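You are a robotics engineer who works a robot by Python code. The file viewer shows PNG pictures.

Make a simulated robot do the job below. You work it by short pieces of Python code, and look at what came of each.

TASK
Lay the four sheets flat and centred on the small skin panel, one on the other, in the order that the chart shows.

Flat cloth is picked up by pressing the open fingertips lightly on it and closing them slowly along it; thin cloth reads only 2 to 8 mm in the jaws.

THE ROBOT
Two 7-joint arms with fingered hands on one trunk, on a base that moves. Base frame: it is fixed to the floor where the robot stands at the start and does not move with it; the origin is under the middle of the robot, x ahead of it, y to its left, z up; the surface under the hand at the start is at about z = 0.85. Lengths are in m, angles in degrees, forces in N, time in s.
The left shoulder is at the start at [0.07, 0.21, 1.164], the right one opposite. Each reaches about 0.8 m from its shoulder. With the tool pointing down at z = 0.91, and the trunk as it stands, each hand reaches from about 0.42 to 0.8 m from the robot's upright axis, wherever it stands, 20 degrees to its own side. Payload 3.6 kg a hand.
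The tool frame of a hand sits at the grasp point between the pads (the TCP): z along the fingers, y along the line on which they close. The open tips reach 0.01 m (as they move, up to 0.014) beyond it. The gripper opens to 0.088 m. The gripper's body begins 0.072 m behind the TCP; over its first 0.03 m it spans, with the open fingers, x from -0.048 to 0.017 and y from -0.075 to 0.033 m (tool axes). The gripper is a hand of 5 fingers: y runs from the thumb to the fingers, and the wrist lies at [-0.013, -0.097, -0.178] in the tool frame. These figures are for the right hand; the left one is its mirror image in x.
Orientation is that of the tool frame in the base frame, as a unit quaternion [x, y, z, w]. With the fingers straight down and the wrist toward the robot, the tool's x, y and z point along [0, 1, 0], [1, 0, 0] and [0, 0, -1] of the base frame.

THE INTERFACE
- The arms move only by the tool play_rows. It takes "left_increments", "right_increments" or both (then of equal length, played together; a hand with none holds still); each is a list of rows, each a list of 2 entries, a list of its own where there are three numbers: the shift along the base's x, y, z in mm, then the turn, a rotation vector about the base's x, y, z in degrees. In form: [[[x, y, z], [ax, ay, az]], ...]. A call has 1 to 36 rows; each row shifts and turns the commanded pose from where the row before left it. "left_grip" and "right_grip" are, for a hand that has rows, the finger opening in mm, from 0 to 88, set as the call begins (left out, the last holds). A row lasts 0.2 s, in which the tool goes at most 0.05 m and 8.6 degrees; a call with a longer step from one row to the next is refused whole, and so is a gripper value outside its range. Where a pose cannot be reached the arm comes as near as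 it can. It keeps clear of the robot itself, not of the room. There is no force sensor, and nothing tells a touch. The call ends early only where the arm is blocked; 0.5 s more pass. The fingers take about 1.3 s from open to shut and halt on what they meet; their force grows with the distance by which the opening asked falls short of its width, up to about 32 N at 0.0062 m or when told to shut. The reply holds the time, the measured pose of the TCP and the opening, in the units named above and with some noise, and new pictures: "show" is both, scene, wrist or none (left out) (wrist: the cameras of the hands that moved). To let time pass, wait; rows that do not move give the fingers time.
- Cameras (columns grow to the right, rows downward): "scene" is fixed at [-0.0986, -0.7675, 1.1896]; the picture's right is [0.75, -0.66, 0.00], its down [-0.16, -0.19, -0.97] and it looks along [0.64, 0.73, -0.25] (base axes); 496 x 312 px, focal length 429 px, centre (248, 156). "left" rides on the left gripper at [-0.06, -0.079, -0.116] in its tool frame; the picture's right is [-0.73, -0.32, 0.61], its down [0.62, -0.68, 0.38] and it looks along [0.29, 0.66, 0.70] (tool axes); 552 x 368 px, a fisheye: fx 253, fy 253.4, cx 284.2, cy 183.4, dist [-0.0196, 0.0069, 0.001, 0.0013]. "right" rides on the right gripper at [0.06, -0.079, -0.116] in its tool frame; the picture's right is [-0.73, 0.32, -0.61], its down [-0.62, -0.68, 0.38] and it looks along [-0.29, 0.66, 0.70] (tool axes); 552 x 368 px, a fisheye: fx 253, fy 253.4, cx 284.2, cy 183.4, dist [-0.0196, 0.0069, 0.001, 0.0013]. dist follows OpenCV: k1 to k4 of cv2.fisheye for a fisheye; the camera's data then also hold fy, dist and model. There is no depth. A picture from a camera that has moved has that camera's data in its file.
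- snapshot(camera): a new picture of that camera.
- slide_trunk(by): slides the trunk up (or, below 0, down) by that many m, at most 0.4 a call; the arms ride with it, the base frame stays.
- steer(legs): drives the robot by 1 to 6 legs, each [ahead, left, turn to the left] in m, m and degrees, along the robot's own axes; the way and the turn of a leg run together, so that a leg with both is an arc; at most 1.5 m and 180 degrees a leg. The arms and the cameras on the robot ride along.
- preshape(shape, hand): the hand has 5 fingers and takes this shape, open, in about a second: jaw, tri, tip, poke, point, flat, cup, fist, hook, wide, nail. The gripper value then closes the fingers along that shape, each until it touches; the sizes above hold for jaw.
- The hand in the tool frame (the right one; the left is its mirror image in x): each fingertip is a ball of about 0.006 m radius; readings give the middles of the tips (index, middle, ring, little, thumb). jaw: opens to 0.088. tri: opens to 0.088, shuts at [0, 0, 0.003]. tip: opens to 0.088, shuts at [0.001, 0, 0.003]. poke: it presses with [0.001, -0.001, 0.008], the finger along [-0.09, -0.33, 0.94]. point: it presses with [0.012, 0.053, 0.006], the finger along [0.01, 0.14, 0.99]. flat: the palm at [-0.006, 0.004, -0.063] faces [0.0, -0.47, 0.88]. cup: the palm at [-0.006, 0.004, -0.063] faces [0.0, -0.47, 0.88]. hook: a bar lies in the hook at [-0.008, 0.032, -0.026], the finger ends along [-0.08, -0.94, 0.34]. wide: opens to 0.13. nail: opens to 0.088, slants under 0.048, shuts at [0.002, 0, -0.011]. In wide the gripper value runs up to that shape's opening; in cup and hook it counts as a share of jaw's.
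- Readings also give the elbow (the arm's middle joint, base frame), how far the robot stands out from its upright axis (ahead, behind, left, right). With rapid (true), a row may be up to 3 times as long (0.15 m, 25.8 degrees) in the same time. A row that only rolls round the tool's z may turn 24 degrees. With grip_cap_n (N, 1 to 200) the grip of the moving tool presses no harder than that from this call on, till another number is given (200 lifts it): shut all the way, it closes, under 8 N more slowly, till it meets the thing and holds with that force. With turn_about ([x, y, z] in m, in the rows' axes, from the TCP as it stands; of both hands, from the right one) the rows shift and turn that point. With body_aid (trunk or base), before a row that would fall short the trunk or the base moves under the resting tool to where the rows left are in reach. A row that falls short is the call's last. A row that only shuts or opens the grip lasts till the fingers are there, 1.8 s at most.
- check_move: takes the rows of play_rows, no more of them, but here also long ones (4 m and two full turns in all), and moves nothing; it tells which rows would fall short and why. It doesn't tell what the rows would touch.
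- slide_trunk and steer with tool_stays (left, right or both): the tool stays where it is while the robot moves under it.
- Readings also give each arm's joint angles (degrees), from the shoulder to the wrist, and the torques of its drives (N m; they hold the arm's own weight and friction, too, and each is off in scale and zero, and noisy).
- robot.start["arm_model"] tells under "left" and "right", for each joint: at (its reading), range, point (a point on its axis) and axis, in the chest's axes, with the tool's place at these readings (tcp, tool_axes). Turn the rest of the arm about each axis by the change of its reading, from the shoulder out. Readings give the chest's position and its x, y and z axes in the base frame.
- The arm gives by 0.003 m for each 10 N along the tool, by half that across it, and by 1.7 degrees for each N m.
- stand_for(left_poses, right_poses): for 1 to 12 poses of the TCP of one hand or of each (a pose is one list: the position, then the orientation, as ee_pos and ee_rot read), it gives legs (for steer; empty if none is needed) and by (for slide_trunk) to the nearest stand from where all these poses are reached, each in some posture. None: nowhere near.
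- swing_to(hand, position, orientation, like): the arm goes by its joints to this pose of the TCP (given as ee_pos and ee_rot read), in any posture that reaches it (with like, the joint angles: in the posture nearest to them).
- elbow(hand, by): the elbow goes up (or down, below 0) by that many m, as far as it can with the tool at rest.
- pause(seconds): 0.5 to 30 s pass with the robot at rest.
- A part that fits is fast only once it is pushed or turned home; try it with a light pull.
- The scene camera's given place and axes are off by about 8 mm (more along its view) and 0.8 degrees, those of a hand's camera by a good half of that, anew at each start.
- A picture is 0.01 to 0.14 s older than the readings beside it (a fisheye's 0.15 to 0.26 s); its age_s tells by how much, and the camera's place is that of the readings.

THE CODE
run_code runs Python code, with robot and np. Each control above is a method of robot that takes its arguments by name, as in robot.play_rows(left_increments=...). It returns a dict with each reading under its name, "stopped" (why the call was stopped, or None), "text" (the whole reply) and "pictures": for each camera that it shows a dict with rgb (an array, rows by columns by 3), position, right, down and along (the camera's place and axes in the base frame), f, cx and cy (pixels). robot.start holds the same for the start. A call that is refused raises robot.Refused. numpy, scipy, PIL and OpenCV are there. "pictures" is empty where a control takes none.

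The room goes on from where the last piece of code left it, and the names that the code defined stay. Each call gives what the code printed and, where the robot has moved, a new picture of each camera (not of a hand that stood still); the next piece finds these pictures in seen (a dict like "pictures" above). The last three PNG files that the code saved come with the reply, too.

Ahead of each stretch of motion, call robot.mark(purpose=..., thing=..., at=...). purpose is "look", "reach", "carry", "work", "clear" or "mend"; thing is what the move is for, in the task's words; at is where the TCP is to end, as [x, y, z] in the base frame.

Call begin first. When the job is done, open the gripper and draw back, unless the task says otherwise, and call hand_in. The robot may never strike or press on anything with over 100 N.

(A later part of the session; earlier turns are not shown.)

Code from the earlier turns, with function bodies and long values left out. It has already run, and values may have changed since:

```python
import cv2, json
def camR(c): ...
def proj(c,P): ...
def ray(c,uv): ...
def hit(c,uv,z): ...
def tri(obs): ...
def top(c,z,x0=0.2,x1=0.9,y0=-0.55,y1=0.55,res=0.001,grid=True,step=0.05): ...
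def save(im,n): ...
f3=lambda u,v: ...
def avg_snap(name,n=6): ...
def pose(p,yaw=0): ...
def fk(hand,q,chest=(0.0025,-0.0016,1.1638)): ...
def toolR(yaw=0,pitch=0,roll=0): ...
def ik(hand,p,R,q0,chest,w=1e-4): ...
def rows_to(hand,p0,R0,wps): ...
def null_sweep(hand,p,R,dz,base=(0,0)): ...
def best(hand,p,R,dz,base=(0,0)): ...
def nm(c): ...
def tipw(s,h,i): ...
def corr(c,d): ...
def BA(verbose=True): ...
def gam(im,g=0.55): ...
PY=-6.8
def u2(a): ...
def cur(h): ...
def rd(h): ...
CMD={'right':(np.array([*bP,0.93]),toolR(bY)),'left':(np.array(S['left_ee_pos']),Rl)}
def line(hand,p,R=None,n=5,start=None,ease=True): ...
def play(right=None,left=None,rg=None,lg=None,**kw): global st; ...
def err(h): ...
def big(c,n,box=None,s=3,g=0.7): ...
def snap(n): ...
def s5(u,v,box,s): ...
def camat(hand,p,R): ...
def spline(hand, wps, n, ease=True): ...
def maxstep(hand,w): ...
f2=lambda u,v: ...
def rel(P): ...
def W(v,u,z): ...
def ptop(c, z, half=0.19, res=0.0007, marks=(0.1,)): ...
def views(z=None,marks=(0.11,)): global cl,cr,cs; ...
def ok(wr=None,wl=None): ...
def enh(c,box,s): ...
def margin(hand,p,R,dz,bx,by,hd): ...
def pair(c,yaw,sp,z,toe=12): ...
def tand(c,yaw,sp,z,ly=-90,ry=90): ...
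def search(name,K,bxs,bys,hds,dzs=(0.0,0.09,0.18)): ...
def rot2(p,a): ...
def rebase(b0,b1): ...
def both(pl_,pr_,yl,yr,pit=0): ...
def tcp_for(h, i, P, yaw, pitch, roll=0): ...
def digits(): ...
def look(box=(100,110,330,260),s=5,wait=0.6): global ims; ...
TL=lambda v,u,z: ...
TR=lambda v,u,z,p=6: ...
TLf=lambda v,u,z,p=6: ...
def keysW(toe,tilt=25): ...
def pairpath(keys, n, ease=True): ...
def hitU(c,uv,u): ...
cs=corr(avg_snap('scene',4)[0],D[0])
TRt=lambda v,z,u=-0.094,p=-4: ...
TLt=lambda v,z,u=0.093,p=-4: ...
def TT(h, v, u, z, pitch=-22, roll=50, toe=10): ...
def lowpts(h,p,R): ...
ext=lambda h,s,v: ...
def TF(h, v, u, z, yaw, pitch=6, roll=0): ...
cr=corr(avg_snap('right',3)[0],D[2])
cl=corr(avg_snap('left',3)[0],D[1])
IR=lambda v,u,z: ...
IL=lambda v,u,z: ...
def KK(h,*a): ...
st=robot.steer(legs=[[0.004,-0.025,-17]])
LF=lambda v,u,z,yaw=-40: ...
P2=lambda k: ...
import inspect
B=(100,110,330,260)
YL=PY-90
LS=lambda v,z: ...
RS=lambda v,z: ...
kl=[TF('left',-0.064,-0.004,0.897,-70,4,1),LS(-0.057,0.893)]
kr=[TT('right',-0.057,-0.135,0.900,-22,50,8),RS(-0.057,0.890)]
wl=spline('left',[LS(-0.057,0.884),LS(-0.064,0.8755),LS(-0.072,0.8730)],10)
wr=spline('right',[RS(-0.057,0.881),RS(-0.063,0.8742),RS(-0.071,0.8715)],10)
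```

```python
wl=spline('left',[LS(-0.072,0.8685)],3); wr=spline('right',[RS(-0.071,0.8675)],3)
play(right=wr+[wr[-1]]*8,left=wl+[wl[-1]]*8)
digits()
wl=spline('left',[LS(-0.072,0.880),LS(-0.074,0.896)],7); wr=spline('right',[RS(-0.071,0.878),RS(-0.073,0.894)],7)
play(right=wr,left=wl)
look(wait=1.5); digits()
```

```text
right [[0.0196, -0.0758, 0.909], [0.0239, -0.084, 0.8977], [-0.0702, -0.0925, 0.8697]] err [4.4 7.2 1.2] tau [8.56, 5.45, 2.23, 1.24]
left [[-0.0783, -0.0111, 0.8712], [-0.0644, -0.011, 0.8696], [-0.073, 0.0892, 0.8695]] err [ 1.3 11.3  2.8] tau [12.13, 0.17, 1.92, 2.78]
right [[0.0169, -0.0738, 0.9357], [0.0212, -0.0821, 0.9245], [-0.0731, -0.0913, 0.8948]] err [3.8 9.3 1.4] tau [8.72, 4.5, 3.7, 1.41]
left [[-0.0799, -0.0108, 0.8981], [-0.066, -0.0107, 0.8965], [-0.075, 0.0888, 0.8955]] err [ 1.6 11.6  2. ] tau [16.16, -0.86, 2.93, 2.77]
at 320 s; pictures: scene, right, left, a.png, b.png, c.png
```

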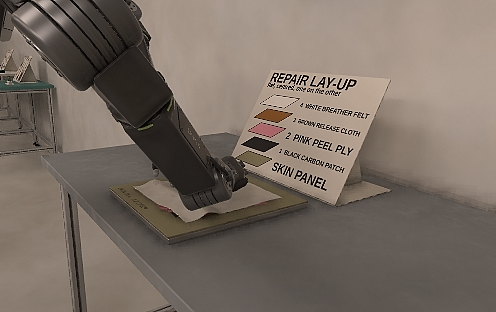

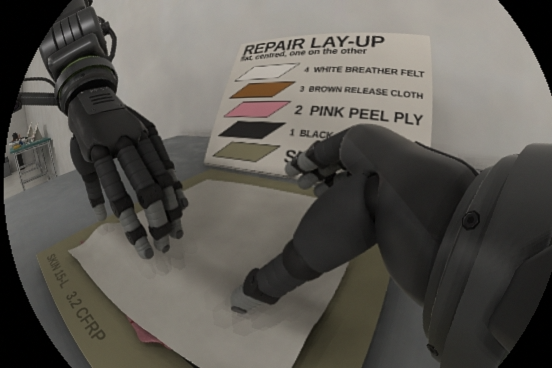

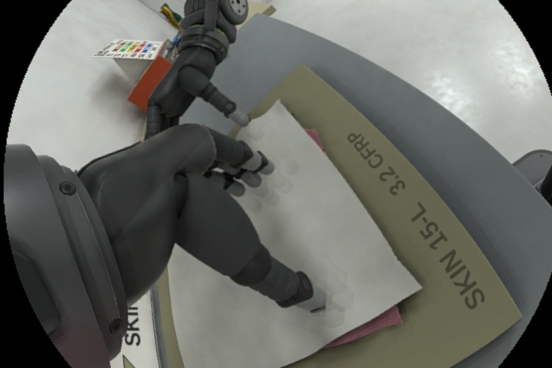

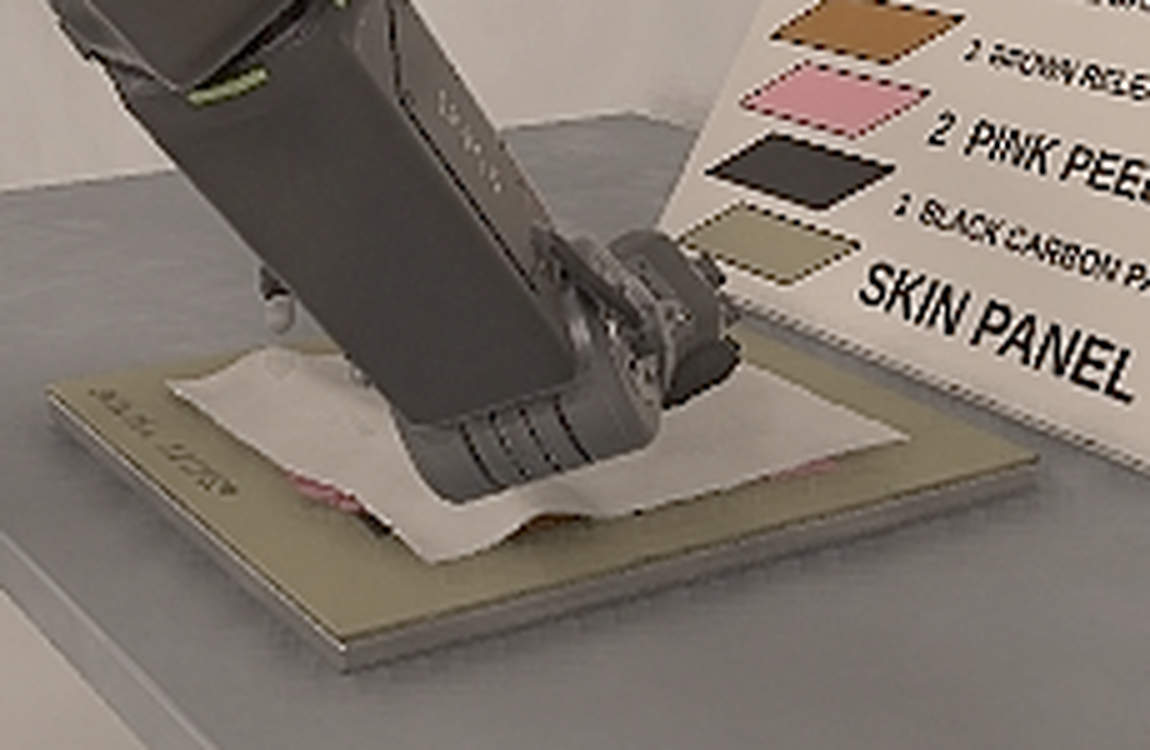

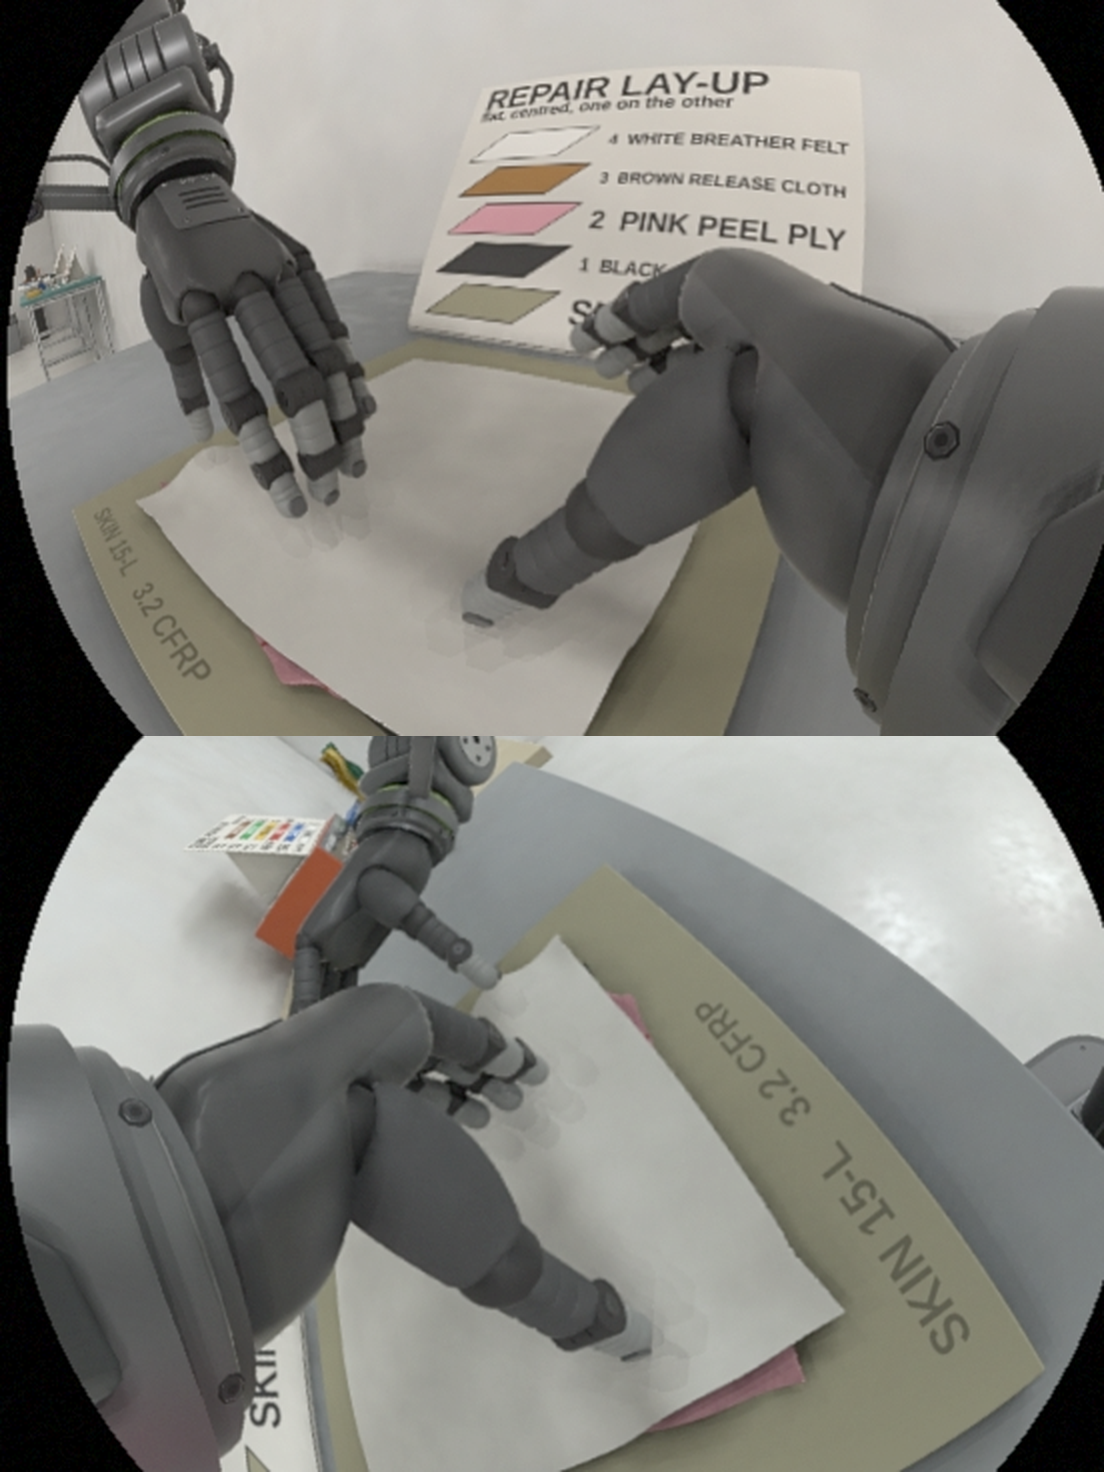

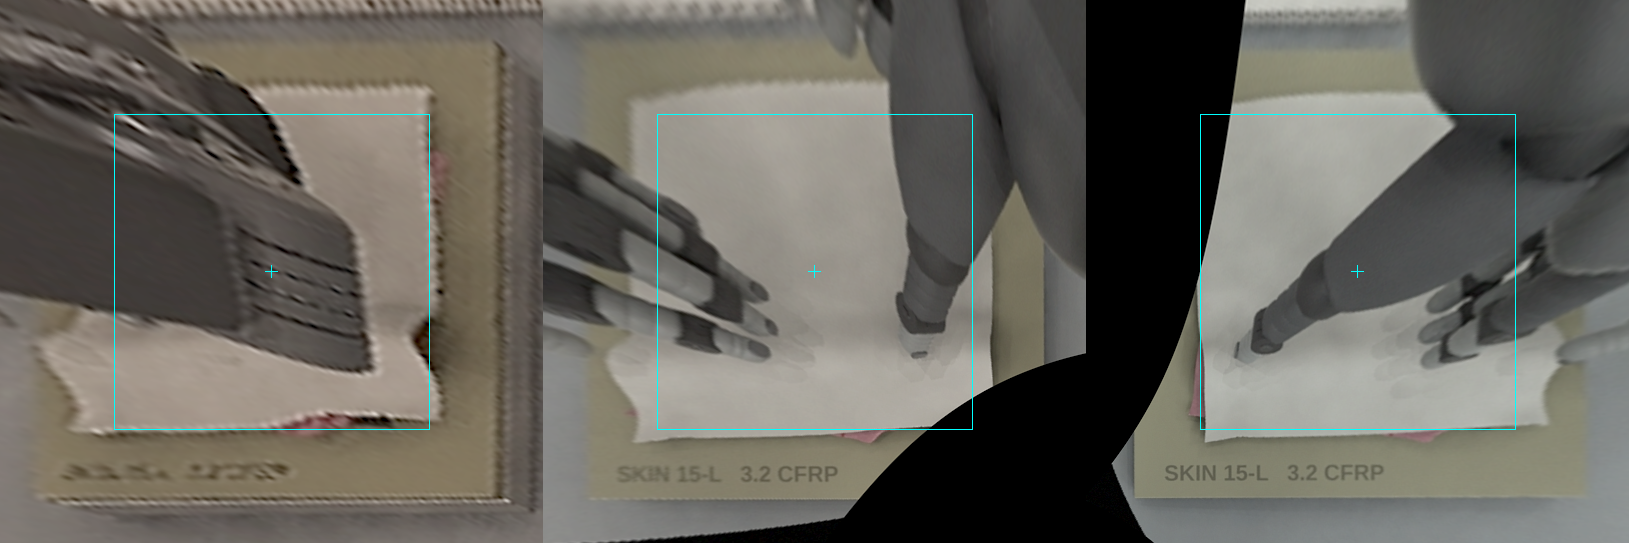

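```python
pr,pl=CMD['right'][0],CMD['left'][0]
kr=[(pr+[0,-0.01,0.04],PY+8,-20,46),(np.array(W(-0.09,-0.21,1.05)),PY+35,-10,10)]
kl=[(pl+[0,0.01,0.04],YL+5,-1,0),(np.array(W(-0.07,0.19,1.05)),-60,-5,0)]
wr=spline('right',kr,14); wl=spline('left',kl,14)
print(maxstep('right',wr),maxstep('left',wl))
if ok(wr,wl):
    robot.mark(purpose='clear',thing='the four sheets on the skin panel',at=[float(x) for x in kr[-1][0]])
    play(right=wr,left=wl)
    look(wait=1.5); digits()
```

```text
(np.float64(17.9), np.float64(4.9)) (np.float64(21.8), np.float64(3.6))
every row is in reach
right [[-0.05, -0.168, 1.0526], [-0.0425, -0.1799, 1.0491], [-0.1273, -0.2296, 1.0356]] err [3.9 8.3 1.4] tau [7.15, -5.4, 4.78, 0.87]
left [[-0.0441, 0.1587, 1.0483], [-0.0329, 0.167, 1.0466], [-0.0996, 0.241, 1.0391]] err [ 1.7 11.3  1.1] tau [9.28, 1.26, 2.62, 3.92]
at 327 s; pictures: scene, right, left, a.png, b.png, c.png
```

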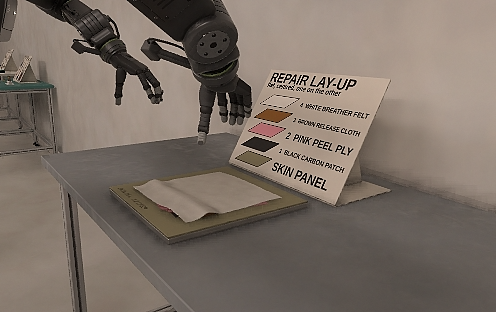

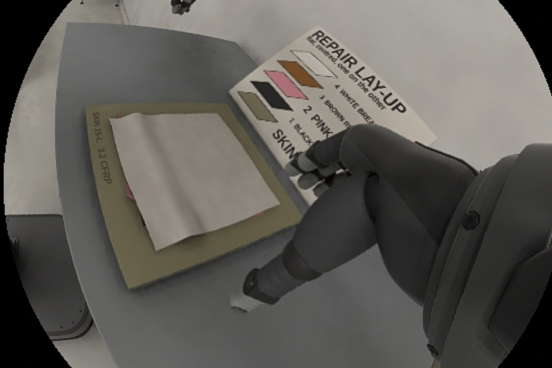

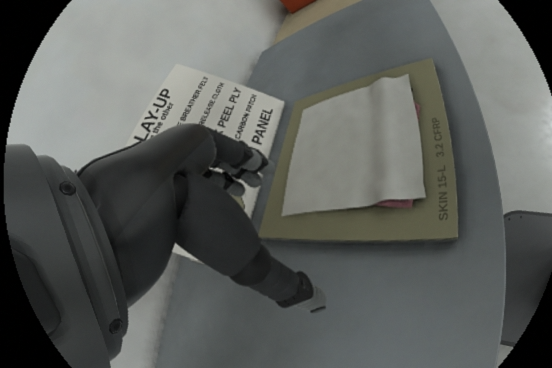

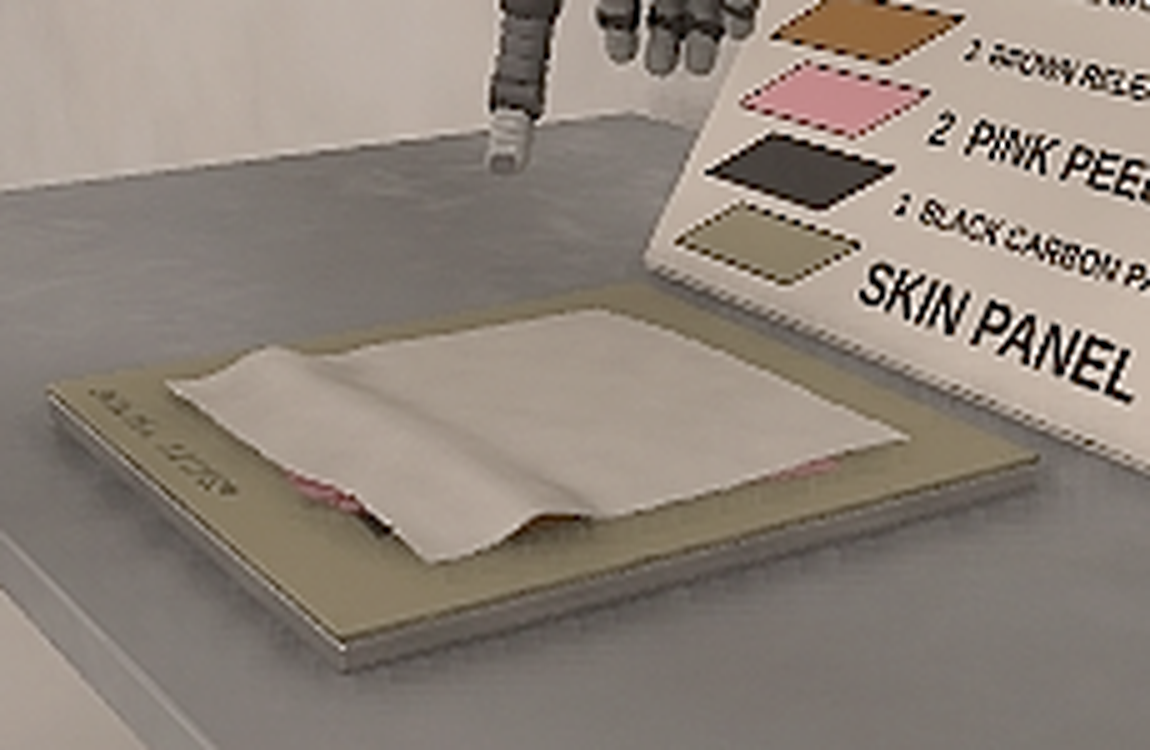

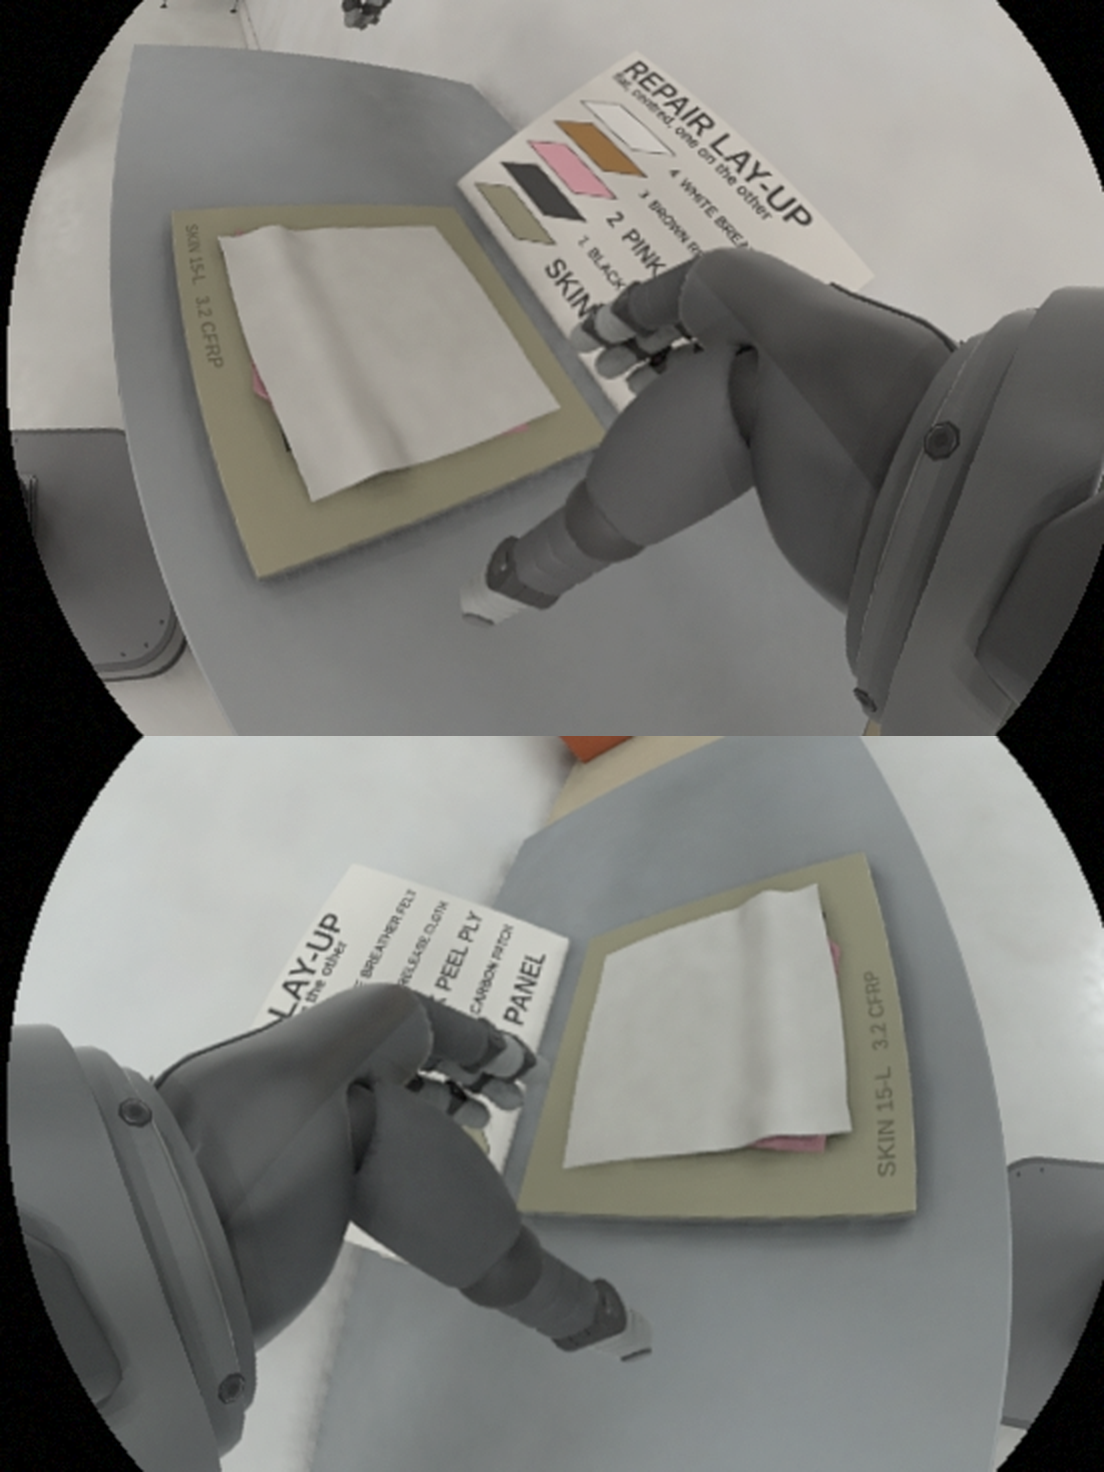

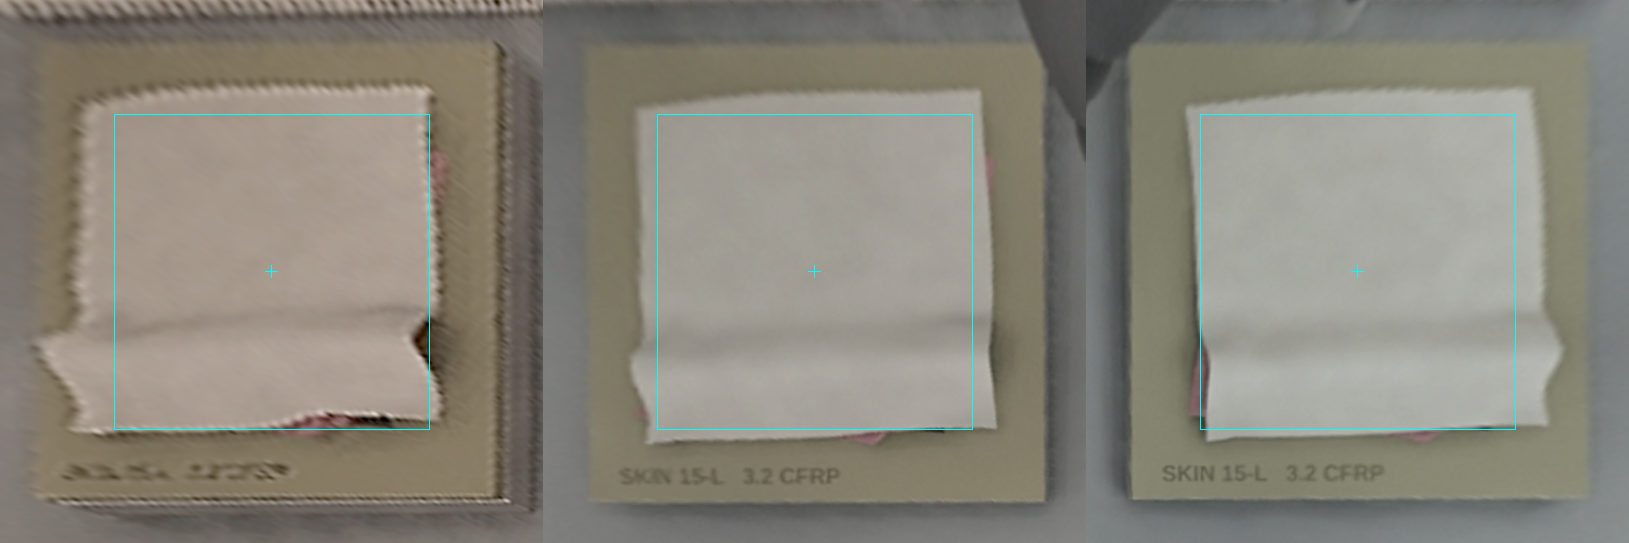

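```python
h2=lambda x,y,o=0:np.array([(x+0.5)/2-0.5,(y-o+0.5)/2-0.5])
ob={'NL':[(cs,s5(165,384,B,5)),(cr,h2(218,237)),(cl,h2(851,1131,736))],
    'NR':[(cs,s5(434,563,B,5)),(cr,h2(313,501)),(cl,h2(818,884,736))],
    'FR':[(cs,s5(909,438,B,5)),(cr,h2(560,406)),(cl,h2(606,956,736))],
    'FL':[(cs,s5(592,309,B,5)),(cr,h2(436,226)),(cl,h2(563,1168,736))],
    'ridgeL':[(cs,s5(268,346,B,5)),(cr,h2(276,226)),(cl,h2(760,1136,736))],
    'ridgeR':[(cs,s5(540,513,B,5)),(cr,h2(385,470)),(cl,h2(763,890,736))]}
Q={}
for k,o in ob.items():
    P,e=tri(o); Q[k]=rel(P); print(k,Q[k].round(4),np.abs(np.array(e)).max())
C=np.array([Q[k][:2] for k in ('NL','NR','FR','FL')])
print('centre',C.mean(0).round(4),'area ratio',cv2.contourArea(C.astype(np.float32))/0.24**2)
print(st['left_gripper_width'],st['right_gripper_width'])
```

```text
NL [-0.1209  0.1094  0.8735] 0.8
NR [-0.1087 -0.128   0.8692] 0.8
FR [ 0.1242 -0.1158  0.8684] 0.2
FL [0.1108 0.1218 0.8689] 1.1
ridgeL [-0.0673  0.1122  0.8817] 3.8
ridgeR [-0.0601 -0.1261  0.8792] 0.9
centre [ 0.0014 -0.0032] area ratio 0.9605675320081103
0.081 0.085
at 327 s; pictures: none, as the robot has not moved
```

Request:
hand_in()

```text
Handed in.
```

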